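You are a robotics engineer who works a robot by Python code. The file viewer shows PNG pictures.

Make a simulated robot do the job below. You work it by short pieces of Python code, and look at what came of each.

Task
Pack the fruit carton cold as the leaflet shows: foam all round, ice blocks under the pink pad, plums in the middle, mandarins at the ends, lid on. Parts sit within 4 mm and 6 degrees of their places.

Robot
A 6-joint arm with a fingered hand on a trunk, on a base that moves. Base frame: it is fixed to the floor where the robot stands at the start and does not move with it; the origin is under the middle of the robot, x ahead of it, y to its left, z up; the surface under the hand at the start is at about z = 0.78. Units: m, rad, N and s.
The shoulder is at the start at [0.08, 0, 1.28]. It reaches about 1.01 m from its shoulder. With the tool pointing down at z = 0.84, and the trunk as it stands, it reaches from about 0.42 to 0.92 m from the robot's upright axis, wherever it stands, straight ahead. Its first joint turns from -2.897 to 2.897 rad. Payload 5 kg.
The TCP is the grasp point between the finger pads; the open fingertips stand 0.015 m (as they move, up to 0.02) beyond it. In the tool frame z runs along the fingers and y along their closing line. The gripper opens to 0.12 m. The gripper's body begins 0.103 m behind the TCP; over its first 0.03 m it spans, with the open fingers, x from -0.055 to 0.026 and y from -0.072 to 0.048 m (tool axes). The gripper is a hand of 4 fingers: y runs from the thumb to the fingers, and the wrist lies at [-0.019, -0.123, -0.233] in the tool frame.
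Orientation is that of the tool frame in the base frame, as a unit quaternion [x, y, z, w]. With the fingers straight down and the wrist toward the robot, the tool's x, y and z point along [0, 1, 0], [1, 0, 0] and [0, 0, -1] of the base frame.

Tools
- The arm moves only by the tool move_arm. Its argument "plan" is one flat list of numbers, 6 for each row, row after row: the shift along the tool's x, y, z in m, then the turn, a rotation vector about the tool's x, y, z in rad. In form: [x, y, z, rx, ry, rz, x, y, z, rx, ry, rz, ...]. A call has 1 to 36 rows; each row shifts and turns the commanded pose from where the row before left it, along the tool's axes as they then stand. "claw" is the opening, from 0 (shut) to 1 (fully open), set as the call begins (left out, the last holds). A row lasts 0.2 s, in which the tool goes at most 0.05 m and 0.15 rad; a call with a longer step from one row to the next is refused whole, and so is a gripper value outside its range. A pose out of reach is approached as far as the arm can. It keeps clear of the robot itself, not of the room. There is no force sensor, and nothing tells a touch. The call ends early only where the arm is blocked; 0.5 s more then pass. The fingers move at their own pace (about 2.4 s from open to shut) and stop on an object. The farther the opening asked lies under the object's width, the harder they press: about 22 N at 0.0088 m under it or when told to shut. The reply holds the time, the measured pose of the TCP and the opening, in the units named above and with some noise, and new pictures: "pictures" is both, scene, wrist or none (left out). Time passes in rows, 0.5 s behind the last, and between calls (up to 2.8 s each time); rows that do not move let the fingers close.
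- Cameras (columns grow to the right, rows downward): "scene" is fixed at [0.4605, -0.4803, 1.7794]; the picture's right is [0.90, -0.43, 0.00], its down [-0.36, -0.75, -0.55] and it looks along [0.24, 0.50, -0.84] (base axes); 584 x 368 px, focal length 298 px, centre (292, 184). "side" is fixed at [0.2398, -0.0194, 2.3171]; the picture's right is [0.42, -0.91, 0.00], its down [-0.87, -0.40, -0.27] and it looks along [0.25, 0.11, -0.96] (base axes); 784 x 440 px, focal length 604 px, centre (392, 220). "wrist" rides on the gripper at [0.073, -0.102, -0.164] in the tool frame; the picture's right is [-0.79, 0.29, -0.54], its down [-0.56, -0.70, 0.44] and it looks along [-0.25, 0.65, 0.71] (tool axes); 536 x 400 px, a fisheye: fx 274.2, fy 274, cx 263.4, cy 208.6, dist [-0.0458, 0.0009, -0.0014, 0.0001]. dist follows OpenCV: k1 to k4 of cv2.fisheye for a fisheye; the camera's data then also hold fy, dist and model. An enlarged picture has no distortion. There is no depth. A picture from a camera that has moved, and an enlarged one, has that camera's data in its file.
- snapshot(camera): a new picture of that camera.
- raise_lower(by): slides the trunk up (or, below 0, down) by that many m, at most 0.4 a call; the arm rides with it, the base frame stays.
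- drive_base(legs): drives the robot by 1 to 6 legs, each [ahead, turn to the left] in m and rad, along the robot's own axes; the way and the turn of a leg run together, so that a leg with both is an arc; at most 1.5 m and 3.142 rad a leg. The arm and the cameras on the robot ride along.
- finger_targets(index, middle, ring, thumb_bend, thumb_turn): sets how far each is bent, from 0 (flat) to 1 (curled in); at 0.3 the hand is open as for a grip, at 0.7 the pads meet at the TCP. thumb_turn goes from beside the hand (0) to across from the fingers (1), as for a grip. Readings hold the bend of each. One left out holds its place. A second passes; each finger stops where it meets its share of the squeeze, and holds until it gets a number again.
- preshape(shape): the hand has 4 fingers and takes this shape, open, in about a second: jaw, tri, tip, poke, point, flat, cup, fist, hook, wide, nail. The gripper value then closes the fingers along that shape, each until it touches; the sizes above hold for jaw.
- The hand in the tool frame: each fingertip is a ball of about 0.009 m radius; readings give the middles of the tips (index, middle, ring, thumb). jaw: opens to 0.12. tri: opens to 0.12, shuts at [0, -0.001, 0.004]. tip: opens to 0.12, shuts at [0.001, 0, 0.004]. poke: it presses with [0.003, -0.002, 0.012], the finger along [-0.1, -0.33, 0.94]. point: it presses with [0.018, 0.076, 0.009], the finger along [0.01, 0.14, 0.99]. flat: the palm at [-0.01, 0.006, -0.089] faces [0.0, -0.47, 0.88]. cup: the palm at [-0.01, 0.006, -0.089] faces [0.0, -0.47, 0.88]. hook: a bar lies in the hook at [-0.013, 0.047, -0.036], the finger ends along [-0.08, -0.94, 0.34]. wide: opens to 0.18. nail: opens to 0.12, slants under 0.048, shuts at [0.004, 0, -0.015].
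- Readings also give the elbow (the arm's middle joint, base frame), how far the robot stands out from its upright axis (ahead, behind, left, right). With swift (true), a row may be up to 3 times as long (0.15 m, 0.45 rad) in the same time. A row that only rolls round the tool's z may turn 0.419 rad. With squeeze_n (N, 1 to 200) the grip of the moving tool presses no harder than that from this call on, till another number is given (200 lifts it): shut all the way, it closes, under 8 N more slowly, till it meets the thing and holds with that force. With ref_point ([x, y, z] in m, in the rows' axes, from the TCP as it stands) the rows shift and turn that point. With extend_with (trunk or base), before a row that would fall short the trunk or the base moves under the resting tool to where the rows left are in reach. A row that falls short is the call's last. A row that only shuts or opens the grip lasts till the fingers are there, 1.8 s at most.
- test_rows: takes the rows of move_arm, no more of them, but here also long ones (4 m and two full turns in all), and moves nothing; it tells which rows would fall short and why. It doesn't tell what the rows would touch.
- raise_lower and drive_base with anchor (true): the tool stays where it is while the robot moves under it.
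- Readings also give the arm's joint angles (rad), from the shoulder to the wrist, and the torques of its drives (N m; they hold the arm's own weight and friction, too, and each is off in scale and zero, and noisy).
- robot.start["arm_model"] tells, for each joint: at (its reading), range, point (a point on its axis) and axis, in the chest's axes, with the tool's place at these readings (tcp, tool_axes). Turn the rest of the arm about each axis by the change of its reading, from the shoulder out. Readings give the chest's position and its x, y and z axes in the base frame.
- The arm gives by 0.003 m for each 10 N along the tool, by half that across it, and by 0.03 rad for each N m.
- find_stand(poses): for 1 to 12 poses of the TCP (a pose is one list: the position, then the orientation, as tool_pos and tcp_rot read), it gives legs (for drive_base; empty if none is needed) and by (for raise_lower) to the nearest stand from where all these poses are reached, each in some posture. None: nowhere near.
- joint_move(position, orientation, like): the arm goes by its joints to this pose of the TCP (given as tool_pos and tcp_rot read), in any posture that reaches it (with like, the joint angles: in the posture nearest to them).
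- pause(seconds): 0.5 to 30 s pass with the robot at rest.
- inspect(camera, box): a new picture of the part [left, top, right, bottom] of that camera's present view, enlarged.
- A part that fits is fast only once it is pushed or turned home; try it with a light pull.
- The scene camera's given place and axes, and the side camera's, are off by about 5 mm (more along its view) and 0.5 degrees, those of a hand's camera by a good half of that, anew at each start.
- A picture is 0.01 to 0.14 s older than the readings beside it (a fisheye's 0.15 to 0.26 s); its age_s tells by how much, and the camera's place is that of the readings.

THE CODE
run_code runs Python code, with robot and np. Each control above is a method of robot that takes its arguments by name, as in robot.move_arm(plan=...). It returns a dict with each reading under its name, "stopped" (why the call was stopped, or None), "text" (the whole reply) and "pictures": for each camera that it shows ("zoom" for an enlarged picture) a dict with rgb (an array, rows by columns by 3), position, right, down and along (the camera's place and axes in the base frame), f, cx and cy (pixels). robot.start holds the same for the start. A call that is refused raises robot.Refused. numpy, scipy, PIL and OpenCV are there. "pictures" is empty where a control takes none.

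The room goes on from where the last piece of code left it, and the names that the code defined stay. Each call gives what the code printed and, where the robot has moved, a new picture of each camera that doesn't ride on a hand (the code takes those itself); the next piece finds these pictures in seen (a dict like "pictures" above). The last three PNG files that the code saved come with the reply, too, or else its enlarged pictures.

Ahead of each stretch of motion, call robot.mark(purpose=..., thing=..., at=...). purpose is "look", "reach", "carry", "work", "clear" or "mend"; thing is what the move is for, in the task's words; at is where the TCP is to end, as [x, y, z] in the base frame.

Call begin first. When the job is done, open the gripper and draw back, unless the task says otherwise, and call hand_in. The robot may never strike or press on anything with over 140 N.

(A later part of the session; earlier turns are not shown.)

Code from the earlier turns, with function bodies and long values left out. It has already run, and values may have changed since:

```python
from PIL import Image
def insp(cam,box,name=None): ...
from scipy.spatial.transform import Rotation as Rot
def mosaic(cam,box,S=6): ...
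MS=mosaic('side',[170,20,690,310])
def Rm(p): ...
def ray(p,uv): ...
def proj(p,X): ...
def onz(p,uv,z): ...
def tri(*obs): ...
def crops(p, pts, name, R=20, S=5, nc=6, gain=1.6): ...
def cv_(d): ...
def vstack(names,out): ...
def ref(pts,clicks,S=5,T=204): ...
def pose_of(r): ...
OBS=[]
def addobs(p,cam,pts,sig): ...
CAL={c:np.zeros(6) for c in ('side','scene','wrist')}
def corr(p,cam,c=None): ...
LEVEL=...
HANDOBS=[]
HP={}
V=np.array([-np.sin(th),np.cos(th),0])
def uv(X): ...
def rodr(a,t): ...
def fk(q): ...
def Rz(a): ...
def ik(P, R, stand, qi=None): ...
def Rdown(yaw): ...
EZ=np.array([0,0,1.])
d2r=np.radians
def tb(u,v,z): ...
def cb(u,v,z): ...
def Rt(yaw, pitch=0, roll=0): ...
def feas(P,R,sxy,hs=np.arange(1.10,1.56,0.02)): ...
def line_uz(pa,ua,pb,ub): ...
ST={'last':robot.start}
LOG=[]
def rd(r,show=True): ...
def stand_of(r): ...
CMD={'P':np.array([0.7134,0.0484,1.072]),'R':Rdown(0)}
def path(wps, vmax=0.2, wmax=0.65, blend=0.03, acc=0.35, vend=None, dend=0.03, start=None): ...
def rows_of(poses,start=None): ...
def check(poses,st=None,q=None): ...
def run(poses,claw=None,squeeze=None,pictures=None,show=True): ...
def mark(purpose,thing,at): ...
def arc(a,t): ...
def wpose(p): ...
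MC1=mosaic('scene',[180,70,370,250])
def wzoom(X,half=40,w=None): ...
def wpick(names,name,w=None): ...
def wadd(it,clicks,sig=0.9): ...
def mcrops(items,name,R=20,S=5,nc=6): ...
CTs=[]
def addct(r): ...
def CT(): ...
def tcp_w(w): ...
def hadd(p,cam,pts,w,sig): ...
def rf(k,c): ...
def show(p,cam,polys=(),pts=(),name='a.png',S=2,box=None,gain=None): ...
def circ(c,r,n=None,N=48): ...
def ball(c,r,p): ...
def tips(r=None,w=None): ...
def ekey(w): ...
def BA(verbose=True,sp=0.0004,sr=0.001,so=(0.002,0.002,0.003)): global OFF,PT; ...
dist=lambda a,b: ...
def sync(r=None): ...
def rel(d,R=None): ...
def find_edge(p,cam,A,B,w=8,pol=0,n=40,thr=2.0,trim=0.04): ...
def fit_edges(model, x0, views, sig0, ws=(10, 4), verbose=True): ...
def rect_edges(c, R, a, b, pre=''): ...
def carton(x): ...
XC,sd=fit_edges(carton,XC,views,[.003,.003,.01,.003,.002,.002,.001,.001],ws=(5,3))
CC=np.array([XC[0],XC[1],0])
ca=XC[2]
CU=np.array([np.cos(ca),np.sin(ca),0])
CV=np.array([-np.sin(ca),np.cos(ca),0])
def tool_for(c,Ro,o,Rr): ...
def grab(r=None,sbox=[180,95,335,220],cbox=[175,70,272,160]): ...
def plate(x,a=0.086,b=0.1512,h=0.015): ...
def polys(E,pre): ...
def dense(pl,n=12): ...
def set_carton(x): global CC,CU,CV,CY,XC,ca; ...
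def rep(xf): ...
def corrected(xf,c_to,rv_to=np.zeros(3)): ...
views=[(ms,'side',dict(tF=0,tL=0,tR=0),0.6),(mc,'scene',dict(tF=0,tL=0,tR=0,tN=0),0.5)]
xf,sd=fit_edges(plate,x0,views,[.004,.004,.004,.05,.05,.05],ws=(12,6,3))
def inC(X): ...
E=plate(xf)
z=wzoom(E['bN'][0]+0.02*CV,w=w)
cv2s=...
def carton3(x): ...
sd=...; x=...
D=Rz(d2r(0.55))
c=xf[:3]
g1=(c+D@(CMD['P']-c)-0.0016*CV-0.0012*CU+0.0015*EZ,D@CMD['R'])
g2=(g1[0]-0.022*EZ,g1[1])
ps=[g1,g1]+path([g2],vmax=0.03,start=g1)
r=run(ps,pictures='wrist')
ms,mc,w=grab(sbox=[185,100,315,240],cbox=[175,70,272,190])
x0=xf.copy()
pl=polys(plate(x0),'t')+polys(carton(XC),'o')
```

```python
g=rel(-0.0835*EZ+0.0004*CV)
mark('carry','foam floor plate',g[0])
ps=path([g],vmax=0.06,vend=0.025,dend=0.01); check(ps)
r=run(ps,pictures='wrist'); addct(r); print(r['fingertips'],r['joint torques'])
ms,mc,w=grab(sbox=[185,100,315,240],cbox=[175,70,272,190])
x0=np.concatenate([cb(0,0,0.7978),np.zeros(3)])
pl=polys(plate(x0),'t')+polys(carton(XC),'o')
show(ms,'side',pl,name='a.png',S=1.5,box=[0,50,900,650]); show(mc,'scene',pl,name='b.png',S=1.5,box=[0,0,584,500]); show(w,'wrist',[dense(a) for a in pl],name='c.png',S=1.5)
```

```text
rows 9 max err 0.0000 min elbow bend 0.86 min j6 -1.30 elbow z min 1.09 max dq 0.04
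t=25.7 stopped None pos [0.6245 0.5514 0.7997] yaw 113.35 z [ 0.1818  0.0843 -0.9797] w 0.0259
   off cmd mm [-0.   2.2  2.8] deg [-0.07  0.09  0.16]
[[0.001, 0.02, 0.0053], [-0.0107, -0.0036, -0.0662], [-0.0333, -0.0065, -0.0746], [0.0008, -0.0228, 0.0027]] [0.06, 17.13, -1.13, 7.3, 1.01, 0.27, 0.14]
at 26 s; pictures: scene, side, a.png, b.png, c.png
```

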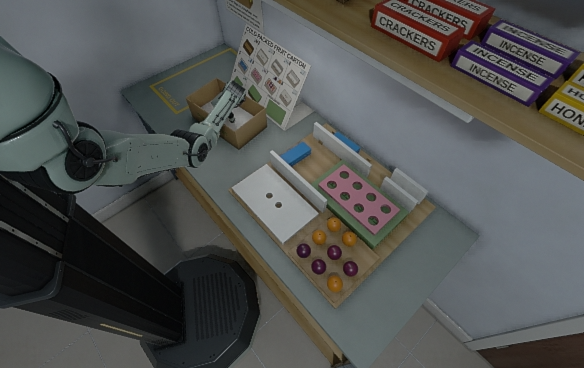

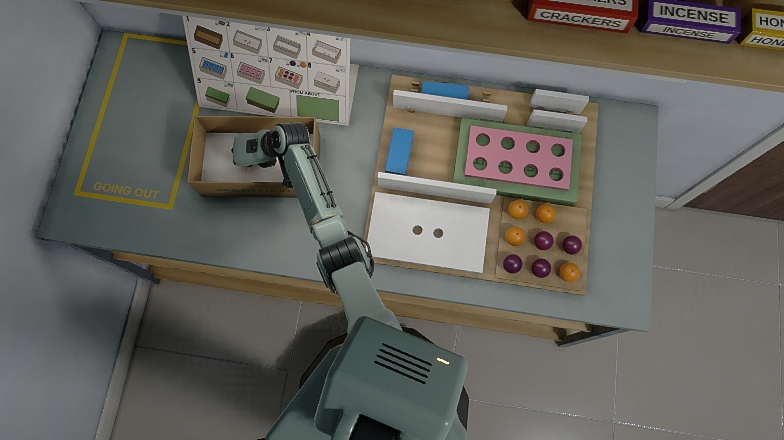

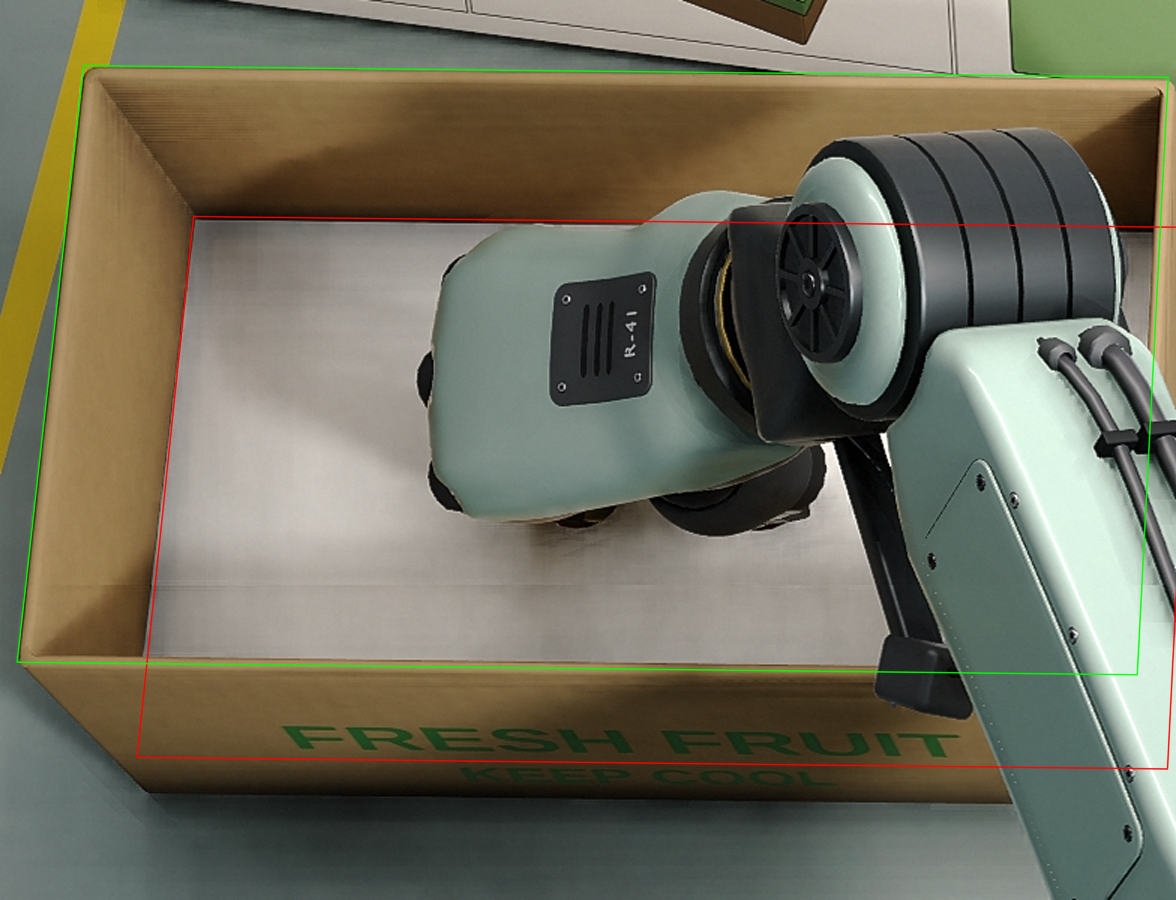

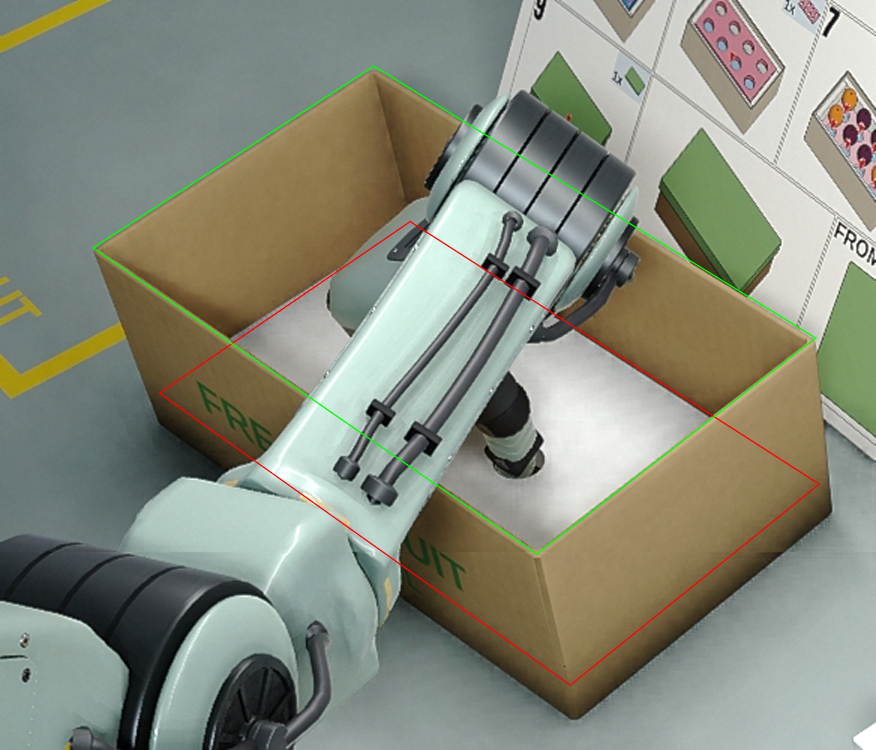

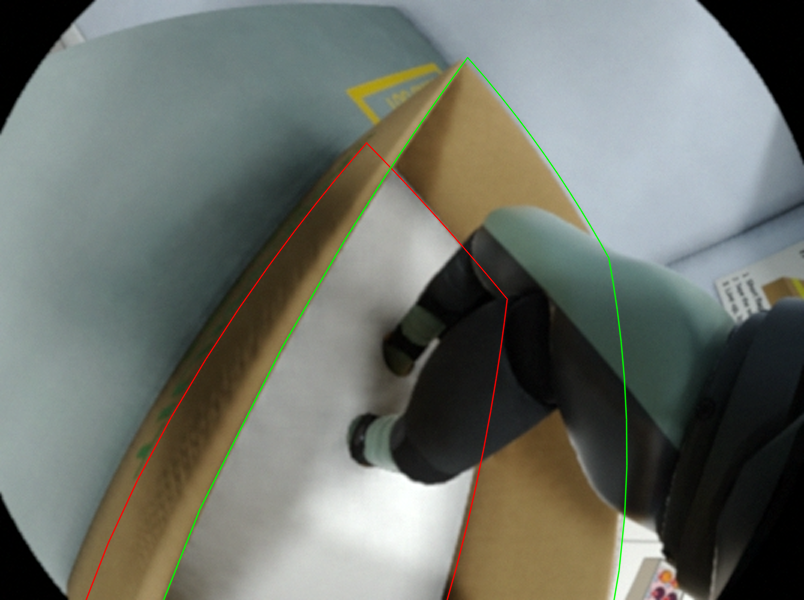

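```python
def topc(n): return np.mean([PT[n+k] for k in ('FL','FR','NL','NR')],0)
def topyaw(n): d=PT[n+'FL']-PT[n+'FR']+PT[n+'NL']-PT[n+'NR']; return np.degrees(np.arctan2(d[1],d[0]))-90
for n in ('w2','w1','s1','s2'): print(n,topc(n),uv(topc(n)),topyaw(n))
mark('clear','foam floor plate',cb(0,-0.03,0.93))
g=rel(0.002*EZ)
r=run([g,g],claw=0.0315/0.12); print(r['fingertips'])
wps=[(CMD['P']+0.10*EZ,CMD['R']),(cb(0,-0.05,0.94),Rt(100,0,-10)),(tb(.75,.1,0.945),Rt(55,0,-5))]
ps=path(wps,vmax=0.2,blend=0.03,acc=0.25); check(ps)
r=run(ps)
```

```text
w2 [0.7486 0.0909 0.8688] [ 0.7448 -0.1184  0.8688] 16.285299048980534
w1 [0.9749 0.1532 0.8688] [ 0.9794 -0.1206  0.8688] 16.27559141431597
s1 [ 1.056  -0.1254  0.8688] [ 0.9809 -0.4107  0.8688] 16.172134397874316
s2 [ 1.1135 -0.1085  0.8688] [ 1.0408 -0.4104  0.8688] 16.409242449384237
t=26.6 stopped None pos [0.625  0.5515 0.7999] yaw 113.33 z [ 0.1797  0.0838 -0.9801] w 0.0283
   off cmd mm [0.5 2.3 1. ] deg [-0.09  0.21  0.14]
[[0.0013, 0.0202, 0.0044], [-0.0107, -0.0036, -0.0662], [-0.0333, -0.0072, -0.0724], [-0.0004, -0.0244, 0.0031]]
rows 15 max err 0.0000 min elbow bend 0.89 min j6 -1.56 elbow z min 1.01 max dq 0.13
t=30.0 stopped None pos [0.6934 0.3036 0.9444] yaw 54.95 z [ 0.0683 -0.0425 -0.9968] w 0.0329
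   off cmd mm [-0.2  1.4 -0.6] deg [ 0.43  0.18 -0.05]
at 30 s; pictures: scene, side
```

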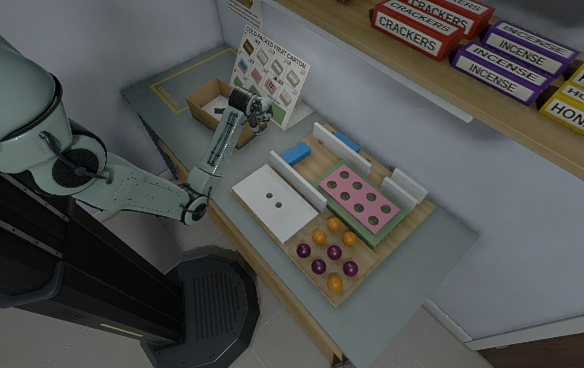

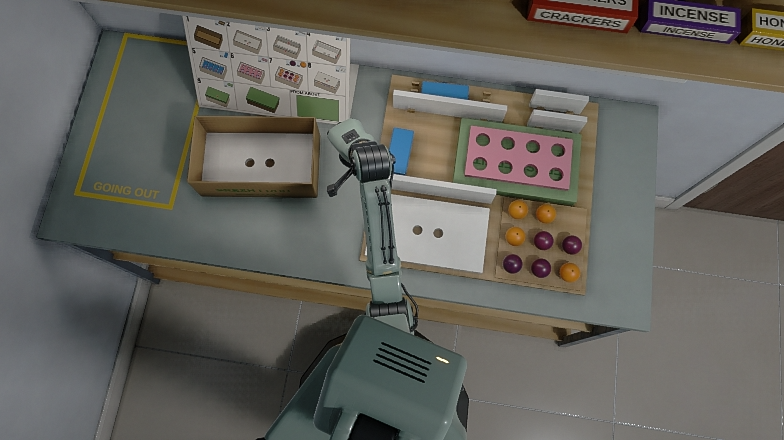

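```python
mark('reach','long foam wall',topc('w2'))
r=rd(robot.preshape(shape='tri')); print(r['fingertips'],r['bend'])
w=robot.snapshot(camera='wrist')['pictures']['wrist']
ms=mosaic('side',[180,100,440,246]); mc=mosaic('scene',[180,75,277,160])
def carton_now(ms,mc,es=('oF','oL','bN','vNL','vFR','bR','iN','iR'),ec=('oL','bN','vNL'),ws=(8,4,3)):
    v=[(ms,'side',{k:0 for k in es},0.7)]
    if mc is not None and ec: v.append((mc,'scene',{k:0 for k in ec},0.5))
    x,sd=fit_edges(carton3,XC[:3],v,[.003,.003,.02],ws=ws); d=np.array([x[0]-XC[0],x[1]-XC[1],0]); print('carton moved mm',np.round([1000*d@CU,1000*d@CV],2),'deg %.2f'%np.degrees(x[2]-XC[2])); set_carton([*x,*XC[3:]])
XC[3:]=[0.8923,0.0902,0.1549,0.0025,0.7784]
carton_now(ms,mc)
P,R=tcp_w(w); it={}
for k in 'abcd':
    it['s'+k]=(ms,tuple(proj(corr(ms,'side'),P+R@HP[k]))); it['c'+k]=(mc,tuple(proj(corr(mc,'scene'),P+R@HP[k])))
IT2=it; mcrops(it,'a.png')
show(w,'wrist',[dense(a) for a in polys(carton(XC),'o')],pts=[PT[k] for k in PT if (PT[k]-w['position'])@w['along']>0.05],name='b.png')
show(ms,'side',polys(carton(XC),'o')+polys(plate(np.concatenate([cb(0,0,0.7978),np.zeros(3)])),'t'),name='c.png',S=1)
```

```text
t=30.9 stopped None pos [0.6934 0.3039 0.9445] yaw 55.06 z [ 0.069  -0.0469 -0.9965] w 0.112
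[[0.0107, 0.0683, 0.0041], [-0.0126, 0.0649, 0.0055], [-0.0337, -0.008, -0.0655], [0.0002, -0.0678, 0.0023]] [0.3, 0.33, 0.95, 0.34, 0.98]
si:oF(n37 0.0/0.5) si:oL(n40 0.8/0.2) si:bN(n40 0.5/0.3) si:vNL(n39 1.0/0.7) si:vFR(n40 0.1/0.1) si:bR(n40 1.2/0.2) si:iN(n40 -0.5/0.3) si:iR(n37 -1.1/0.4) sc:oL(n34 -0.4/0.2) sc:bN(n25 0.3/0.2) sc:vNL(n40 -0.3/0.1)
carton moved mm [-0.58 -1.08] deg -0.01
at 31 s; pictures: scene, side, a.png, b.png, c.png
```

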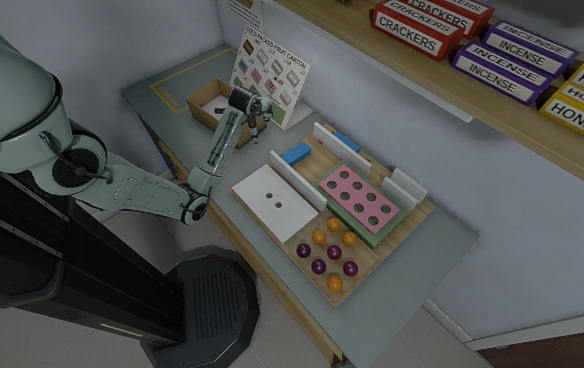

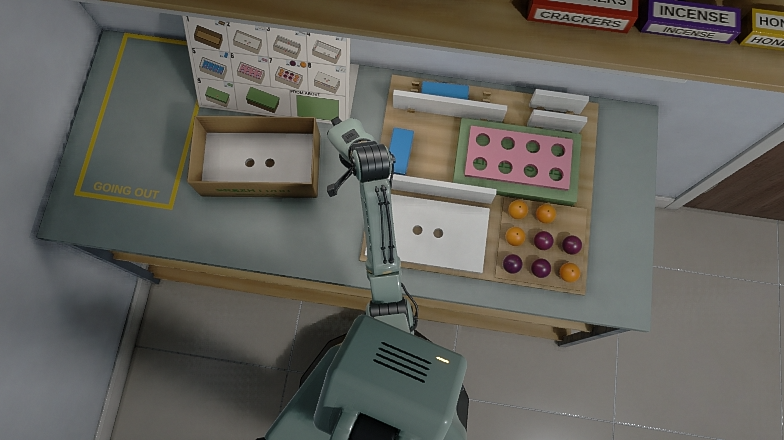

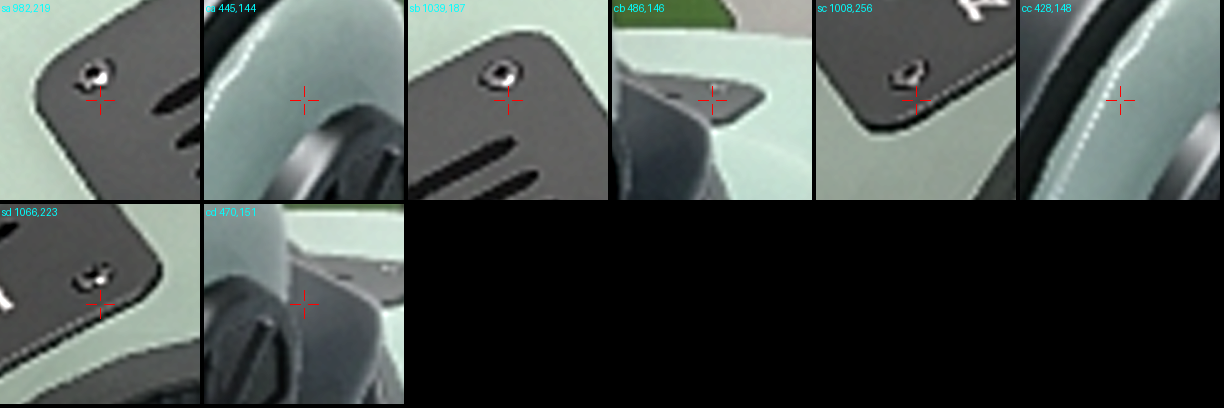

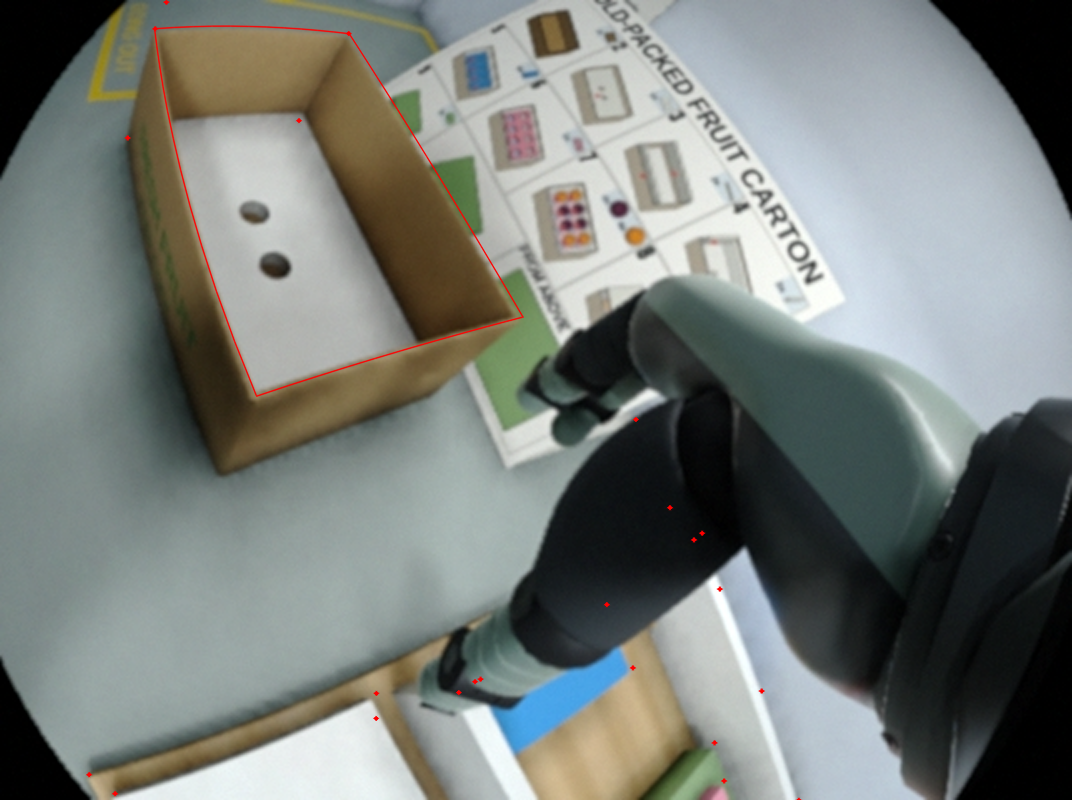

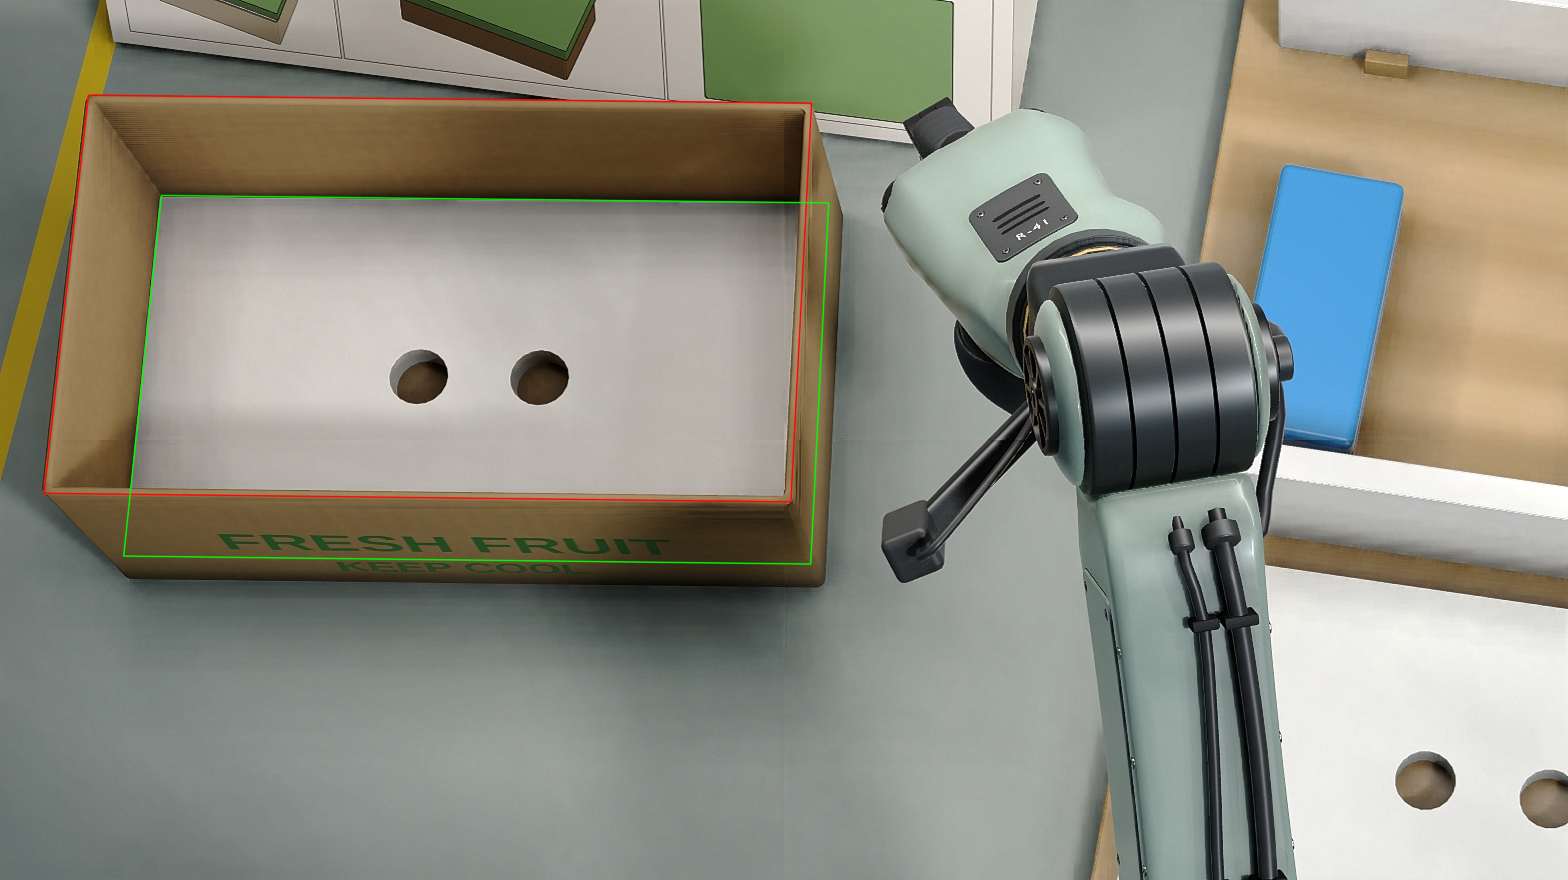

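```python
hadd(ms,'side',{k:rf('s'+k,c) for k,c in dict(a=(95,75),b=(500,75),c=(908,75),d=(93,278)).items()},w,0.8)
IT=wpick(['trNL','pl2NL','pl2FL','iaFR'],'c.png',w)
L5=insp('wrist',[215,12,275,62]); L6=insp('wrist',[232,42,292,92]); L7=insp('wrist',[255,82,325,140])
Image.fromarray(np.hstack([L5['rgb'],L6['rgb'],L7['rgb']])).save('a.png')
S5=insp('side',[194,52,236,84]); Image.fromarray(S5['rgb']).resize((1568,880),Image.LANCZOS).save('b.png')
```

```text
at 31 s; pictures: c.png, a.png, b.png
```

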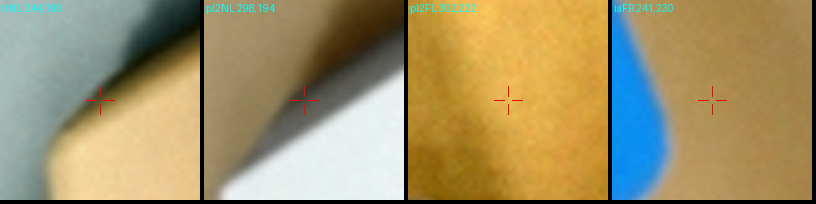

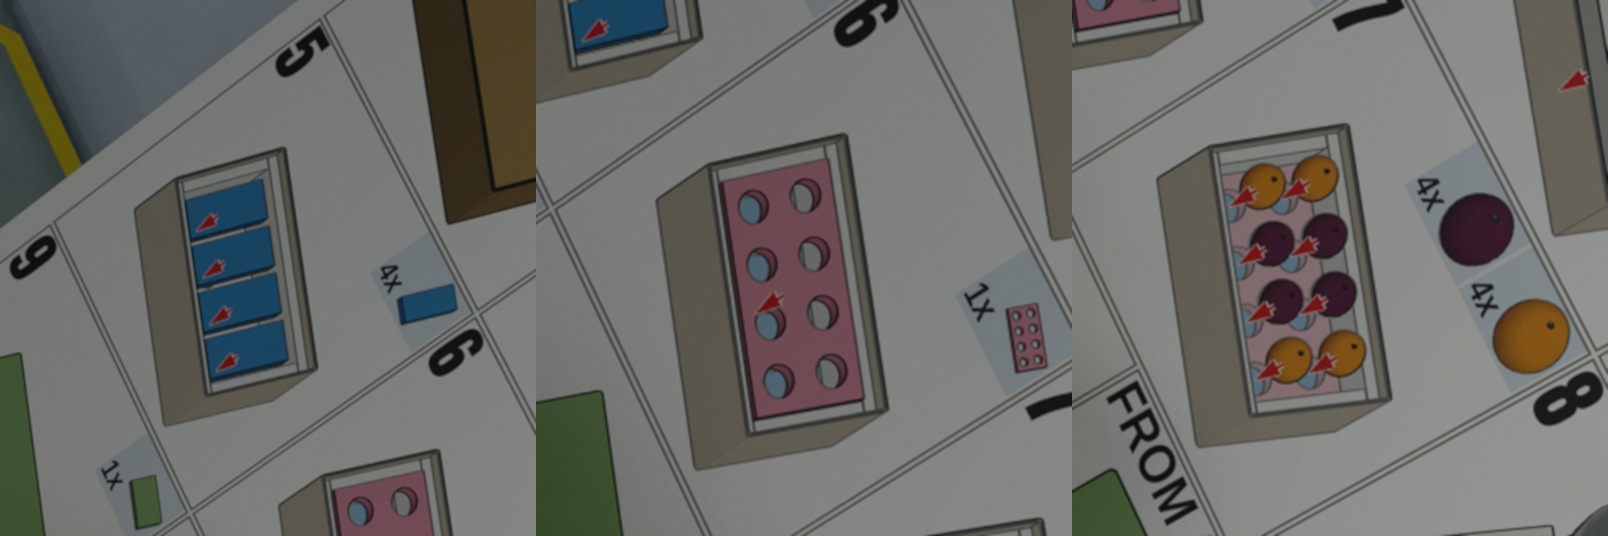

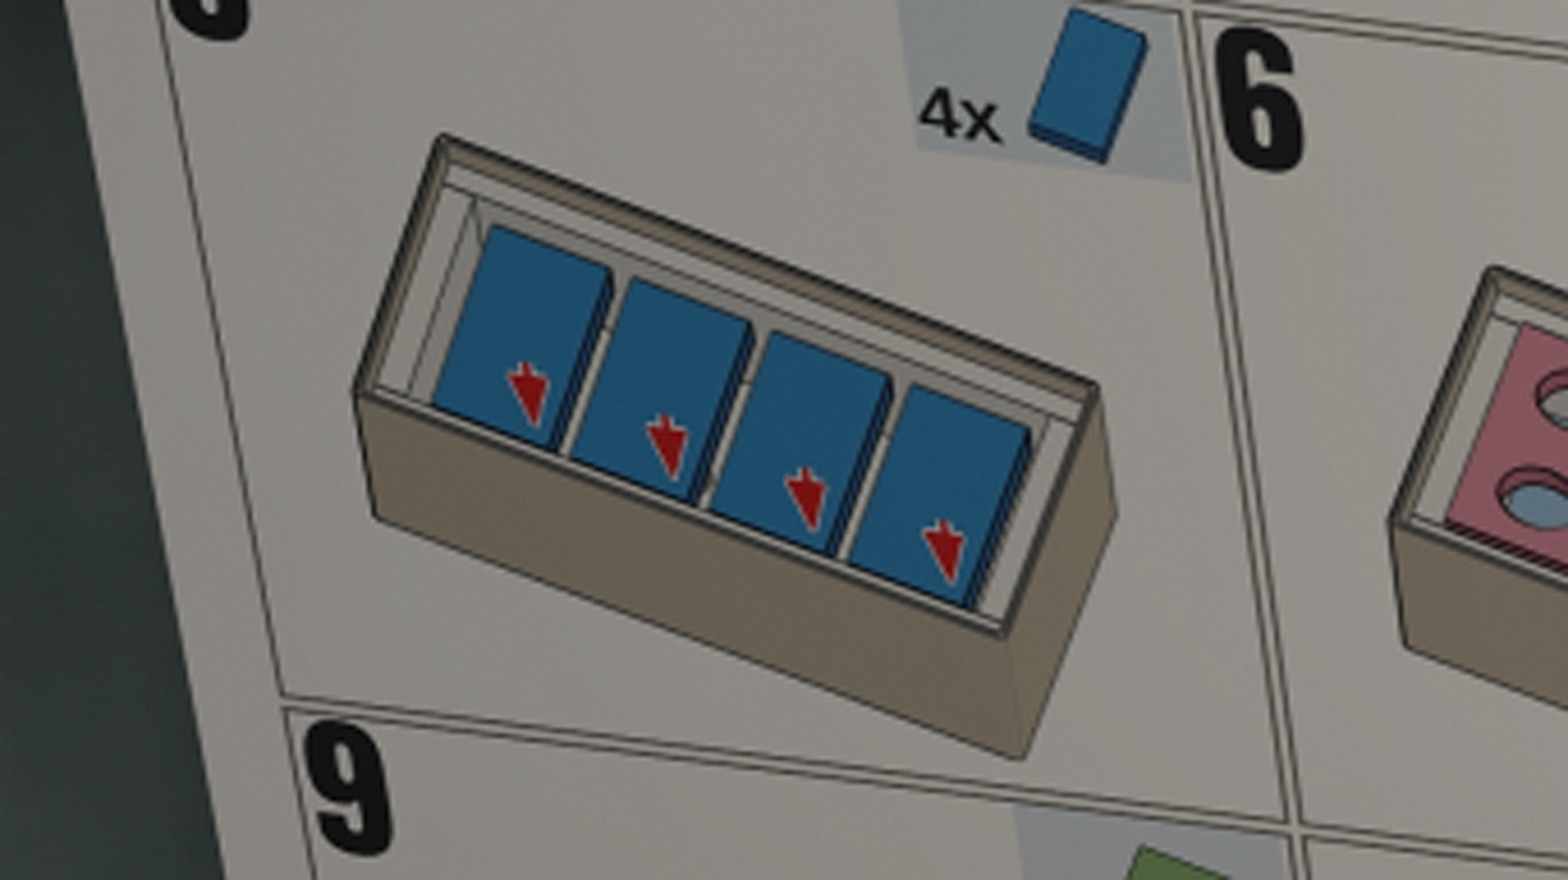

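```python
t,M=CT(); print(t)
print(np.round(1000*(np.array([c[0] for c in CTs])-t),1).T)
print(np.round(1000*np.array([Rot.from_matrix(c[1]@M.T).as_rotvec() for c in CTs]),1).T)
print(pose_of(ST['last'])[0],tcp_w(w)[0],np.degrees(Rot.from_matrix(pose_of(ST['last'])[1]@tcp_w(w)[1].T).as_rotvec()))
wadd(IT,dict(trNL=(40,148),pl2NL=(217,190),iaFR=(678,165)),sig=2.0)
hs=[cb(0,0.0271,0.7978),cb(0,-0.0271,0.7978)]
zz=insp('wrist',[95,85,175,155]); zt=insp('wrist',[150,320,230,390])
show(zz,'wrist',[circ(h,0.013) for h in hs],name='a.png',S=1.5); show(zt,'wrist',pts=[PT['pl2FL']],name='b.png',S=1.5)
m=mosaic('side',[360,170,490,243]); show(m,'side',pts=[PT['pl2FL'],PT['w2FL'],PT['w2NL']],name='c.png',S=1.5)
```

```text
[ 0.0729 -0.1016 -0.164 ]
[[ 0.2  0.  -0.4  0.3 -0.4 -0.6  0.8 -1.2 -0.9  2.2]
 [ 0.8  0.8  1.5 -1.  -0.6 -0.7  0.1 -0.2  0.3 -1. ]
 [-0.1 -1.1  0.2  0.1 -0.7 -0.7  0.3 -0.9  1.2  1.6]]
[[-2.1 -0.3  0.8 -1.  -1.1 -0.1  3.  -0.7  0.7  0.8]
 [-1.1  1.1 -1.1  0.   0.5  0.5 -1.5  1.   0.1  0.4]
 [-0.6  0.2  0.5  0.9  0.5  0.5  1.  -2.  -1.2  0.2]]
[0.6934 0.3039 0.9445] [0.6928 0.302  0.944 ] [0.0753 0.0258 0.0967]
at 31 s; pictures: a.png, b.png, c.png
```

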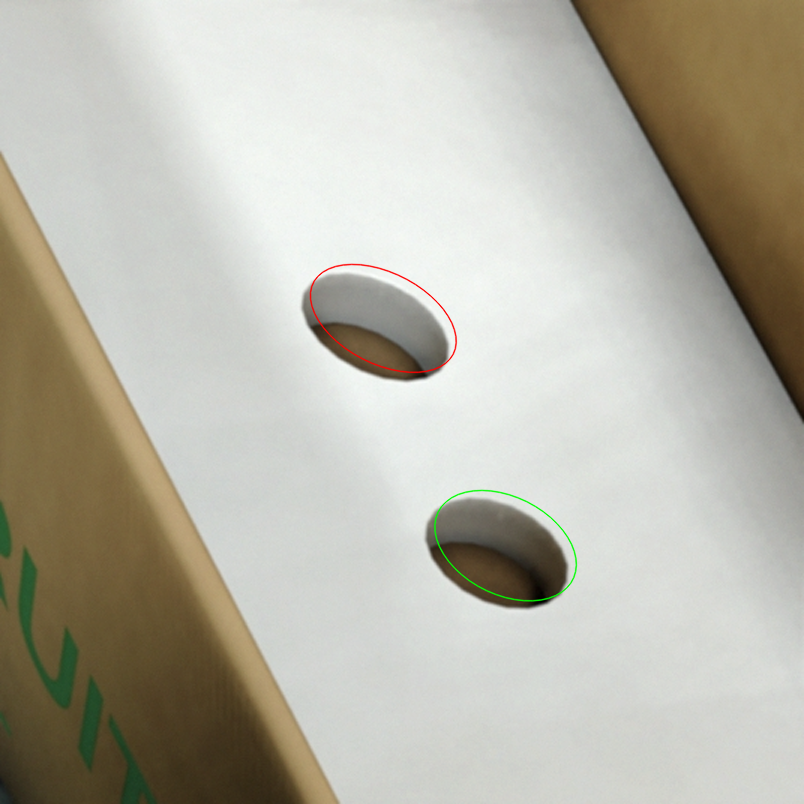

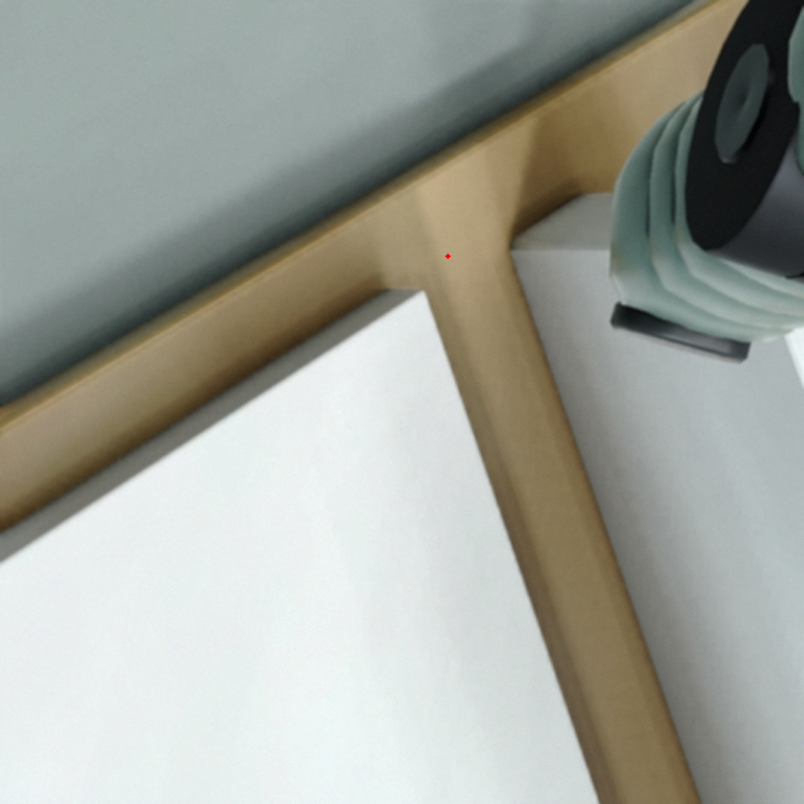

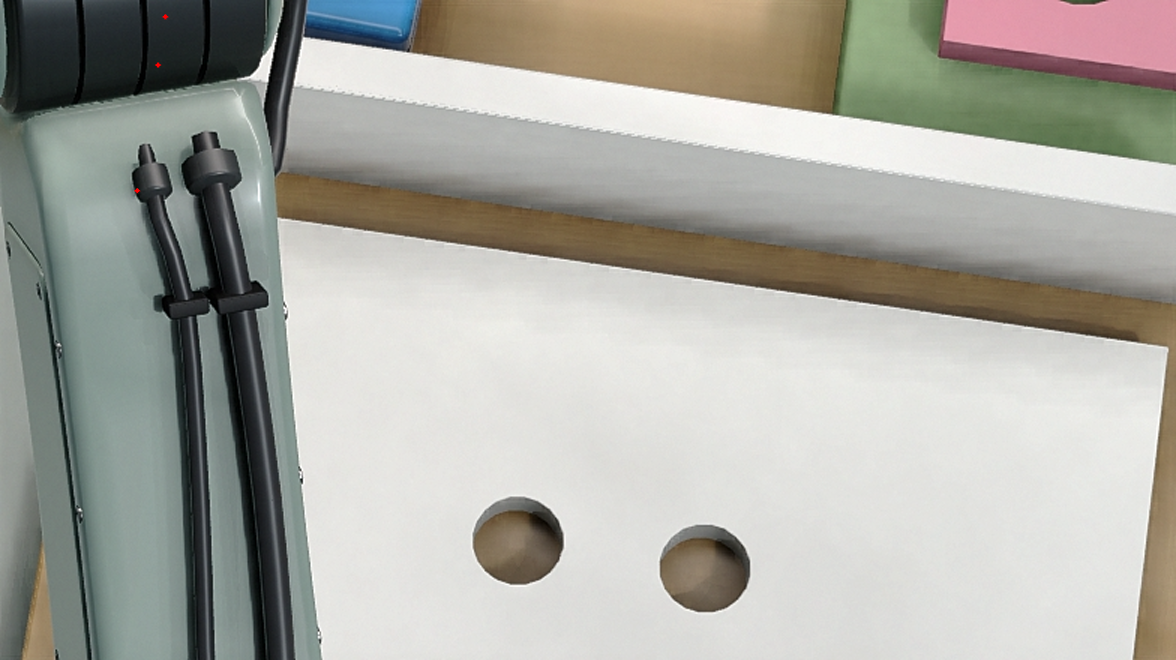

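```python
REG={}
def reg(w,r):
    P,R=pose_of(r); t,M=CT(); Rw=Rot.from_matrix(Rm(w).T@M).as_matrix()
    REG[ekey(w)]=(P,Rot.from_matrix(np.array([R,Rw])).mean().as_matrix())
def tcp_w(w):
    if ekey(w) not in REG:
        P,R=pose_of(ST['last']); assert np.linalg.norm(P+R@CT()[0]-w['position'])<0.006; reg(w,ST['last'])
    return REG[ekey(w)]
allw={ekey(o[0]):o[0] for o in OBS if o[1]=='wrist'}; allw.update({ekey(o[6]):o[6] for o in HANDOBS})
for (k,w_),tt in zip(allw.items(),(0.0,3.0,12.5,20.4,30.9)):
    r_=[l for l in [robot.start]+LOG if abs(l['clock']-tt)<0.06][0]; P,R=pose_of(r_); print(k,np.round(1000*(P+R@CT()[0]-w_['position']),1)); reg(w_,r_)
CTF=CT(); CT=lambda:CTF
def corr(p,cam,c=None):
    c=CAL[cam] if c is None else c
    if cam=='wrist':
        P,Rt_=tcp_w(p); pos=P+Rt_@CTF[0]; R=CTF[1]@Rt_.T
    else:
        R=Rm(p); U_,_,Vt=np.linalg.svd(R); R=U_@Vt; pos=np.array(p['position'])
    q=dict(p); q['position']=pos+R.T@c[:3]
    q['right'],q['down'],q['along']=Rot.from_rotvec(c[3:]).as_matrix()@R
    return q
addobs(zt,'wrist',dict(pl2FL=(425/1.5,291/1.5)),1.2)
addobs(zz,'wrist',dict(k1=(375/1.5,326.5/1.5),k2=(497/1.5,552.5/1.5)),1.0)
addobs(ms,'side',dict(k1=(419,376.5),k2=(539.5,377.5)),0.7); LEVEL.append(['k1','k2'])
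BA(sp=0.0003,sr=0.001)
print(dist('plNL','plNR'),dist('plNL','plFL'),dist('h1','h2'),dist('k1','k2'),dist('w1FL','w1FR'),dist('s1FL','s1FR'),PT['leaf'],PT['k1'],PT['trNL'])
for n in ('w2','w1','s1','s2'): print(n,topc(n),uv(topc(n)),topyaw(n))
```

```text
(np.float64(0.6126), np.float64(0.1215), np.float64(1.2361)) [-0.8 -0.2 -0.1]
(np.float64(0.5016), np.float64(0.0639), np.float64(1.0879)) [-0.6 -0.5 -1.1]
(np.float64(0.5556), np.float64(-0.0761), np.float64(0.9968)) [-0.  -1.6  0.1]
(np.float64(0.5705), np.float64(0.416), np.float64(1.0658)) [0.7 0.1 0.5]
(np.float64(0.5636), np.float64(0.2684), np.float64(1.1013)) [0.7 1.5 0.5]
rms 0.7278670489632193
{'side': array([ 0.0044,  0.0012,  0.0032, -0.0024,  0.003 ,  0.0065]), 'scene': array([0.0018, 0.0004, 0.0098, 0.0006, 0.0058, 0.0047]), 'wrist': array([ 0.0025,  0.0011, -0.0025,  0.0013, -0.0009,  0.0037])}
off [ 0.0006 -0.0012  0.0023] [0.0005 0.001  0.0013]
eps [[ 0.3  0.4  0.2  0.1  0.2  0.8]
 [-0.2 -0.5  0.1  0.8 -0.2 -0.6]
 [-0.3  0.3 -0.3 -0.1 -0.6 -4.1]
 [ 0.  -0.   0.  -1.   0.4  1.2]
 [ 0.3  0.2  0.   0.3 -1.3  2.2]
 [-0.1 -0.5 -0.1 -0.1  0.2 -0.5]]
sd h1 [0.0005 0.0006 0.0011] caNL [0.0006 0.0009 0.0013]
[('side', 'trNR', array([-0.9,  4.2])), ('side', 'frNL', array([-0.5, -3.2])), ('side', 'iaNL', array([ 0.5, -3.3]))]
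302.6 172.3 54.4 53.9 302.4 140.1 [1.011  0.4439 0.7797] [0.6133 0.5745 0.7967] [0.5002 0.1923 0.7876]
w2 [0.7486 0.0912 0.8673] [ 0.7449 -0.118   0.8673] 16.330433697103288
w1 [0.9753 0.1539 0.8673] [ 0.9801 -0.1201  0.8673] 16.316086075941968
s1 [ 1.0568 -0.1253  0.8673] [ 0.9817 -0.4109  0.8673] 16.209777543491285
s2 [ 1.1145 -0.1084  0.8673] [ 1.0418 -0.4105  0.8673] 16.447247808005457
at 31 s; pictures: none, as the robot has not moved
```

```python
x,sd=fit_edges(carton,XC,cv2s,[.003,.003,.01,.003,.002,.002,.002,.002],ws=(8,3,2),verbose=False); print(x*1000); set_carton(x); carton_now(ms,mc)
ZW=topc('w2')[2]; ZF=PT['k1'][2]; ZR=XC[3]; print(ZW,ZF,ZR)
sync0=lambda: CMD.update(P=pose_of(ST['last'])[0],R=pose_of(ST['last'])[1])
sync=sync0; sync()
c=topc('w2'); Rg=Rt(16.3); G=(c+0.0185*EZ,Rg)
mark('reach','long foam wall',G[0])
ps=path([(c+0.055*EZ+0.02*V,Rt(20)),G],blend=0.03,vend=0.06,dend=0.02); check(ps)
r=run(ps,claw=0.034/0.12,squeeze=8,pictures='wrist'); print(r['fingertips'],r['bend']); w=r['pictures']['wrist']
def wallbox(x,L=0.1512,t=0.0074,h=0.08,yaw0=None):
    R=Rot.from_rotvec(x[3:6]).as_matrix()@Rz(ca if yaw0 is None else yaw0); c=np.array(x[:3]); E=rect_edges(c,R,t,L,'t'); E.update(rect_edges(c-h*R[:,2],R,t,L,'b'))
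    for k,n in (('FL','F'),('FR','R'),('NR','N'),('NL','L')): E['v'+k]=(E['t'+n][0],E['b'+n][0])
    return E
ZT=insp('wrist',[195,185,325,335]); T=tips()
show(ZT,'wrist',[dense(a) for a in polys(wallbox(np.r_[c,0,0,0],yaw0=d2r(16.3)),'t')]+[ball(T[i],0.009,ZT) for i in (0,1,3)],name='b.png')
```

```text
[624.8762 550.7646 427.2394 891.0617  90.3778 155.237    2.5206 776.8998]
si:oF(n37 0.1/0.5) si:oL(n40 0.8/0.2) si:bN(n40 0.6/0.3) si:vNL(n40 1.0/0.7) si:vFR(n40 0.1/0.1) si:bR(n40 1.2/0.2) si:iN(n40 -0.5/0.3) si:iR(n37 -1.1/0.4) sc:oL(n34 -0.4/0.2) sc:bN(n25 0.3/0.2) sc:vNL(n40 -0.4/0.0)
carton moved mm [-0.72 -1.22] deg -0.01
0.8672649786328679 0.7967077496021718 0.891061691315965
rows 10 max err 0.0000 min elbow bend 1.93 min j6 -1.55 elbow z min 1.00 max dq 0.07
t=33.6 stopped None pos [0.7487 0.0893 0.8875] yaw 16.42 z [ 0.0032 -0.0024 -1.    ] w 0.033
   off cmd mm [ 0.1 -1.9  1.7] deg [-0.14 -0.18  0.12]
[[0.0121, 0.0264, 0.0047], [-0.0108, 0.0264, 0.0046], [-0.0329, -0.0082, -0.0649], [0.0004, -0.0268, 0.0035]] [0.59, 0.59, 0.95, 0.59, 1.0]
at 34 s; pictures: scene, side, b.png
```

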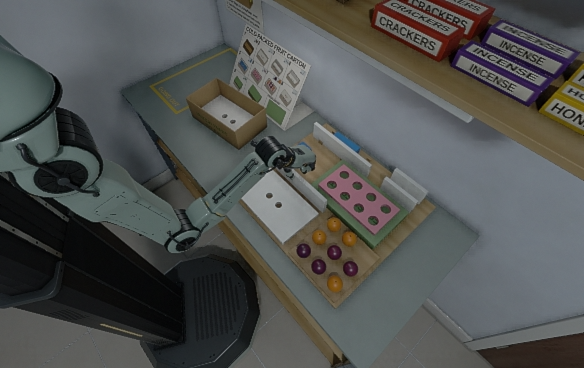

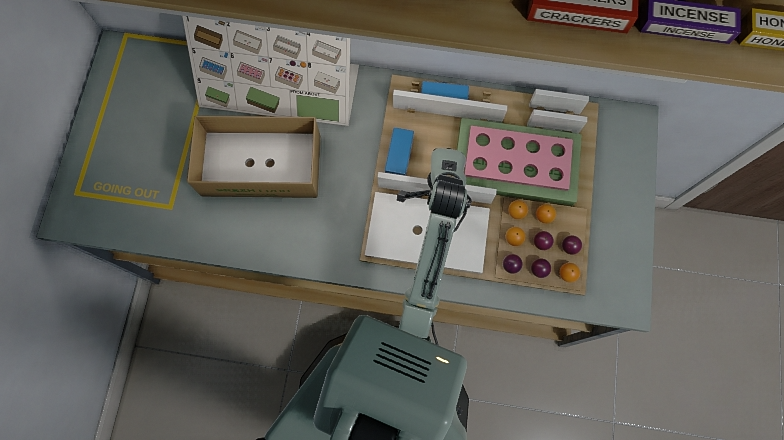

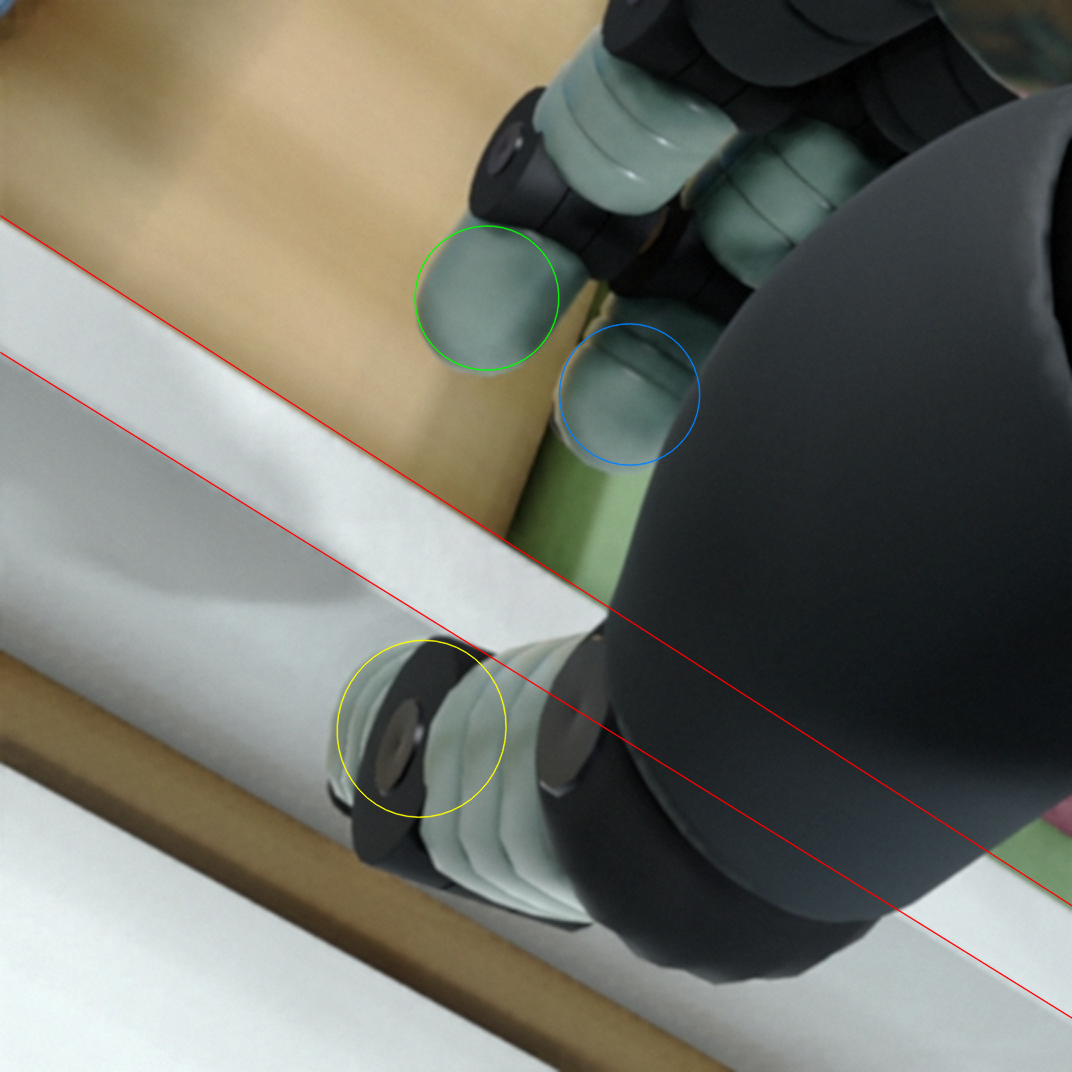

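```python
sync(); G=(c-0.001*EZ-0.0006*Rg[:,0],Rg)
mark('reach','long foam wall',G[0])
r=run(path([G],vmax=0.06),show=True)
r=run([G],claw=0,squeeze=8,pictures='wrist'); print(r['fingertips'],r['bend']); w=r['pictures']['wrist']
ZT=insp('wrist',[195,185,325,335]); T=tips()
show(ZT,'wrist',[dense(a) for a in polys(wallbox(np.r_[c,0,0,0],yaw0=d2r(16.3)),'t')]+[ball(T[i],0.009,ZT) for i in (0,1,3)],name='b.png'); print(T[[0,1,3],2]-c[2])
```

```text
t=34.5 stopped None pos [0.7482 0.0919 0.8673] yaw 15.94 z [-0.006  0.002 -1.   ] w 0.0327
   off cmd mm [-0.6  1.3  1. ] deg [ 0.11  0.34 -0.36]
t=36.2 stopped None pos [0.7481 0.0917 0.8674] yaw 16.01 z [-0.006  0.002 -1.   ] w 0.0118
   off cmd mm [-0.7  1.1  1.1] deg [ 0.11  0.34 -0.29]
[[0.0109, 0.015, 0.0045], [-0.0127, 0.0145, 0.0035], [-0.0338, -0.0079, -0.0705], [-0.0002, -0.014, 0.0039]] [0.66, 0.66, 0.98, 0.67, 1.0]
[-0.0044 -0.0035 -0.0037]
at 36 s; pictures: scene, side, b.png
```

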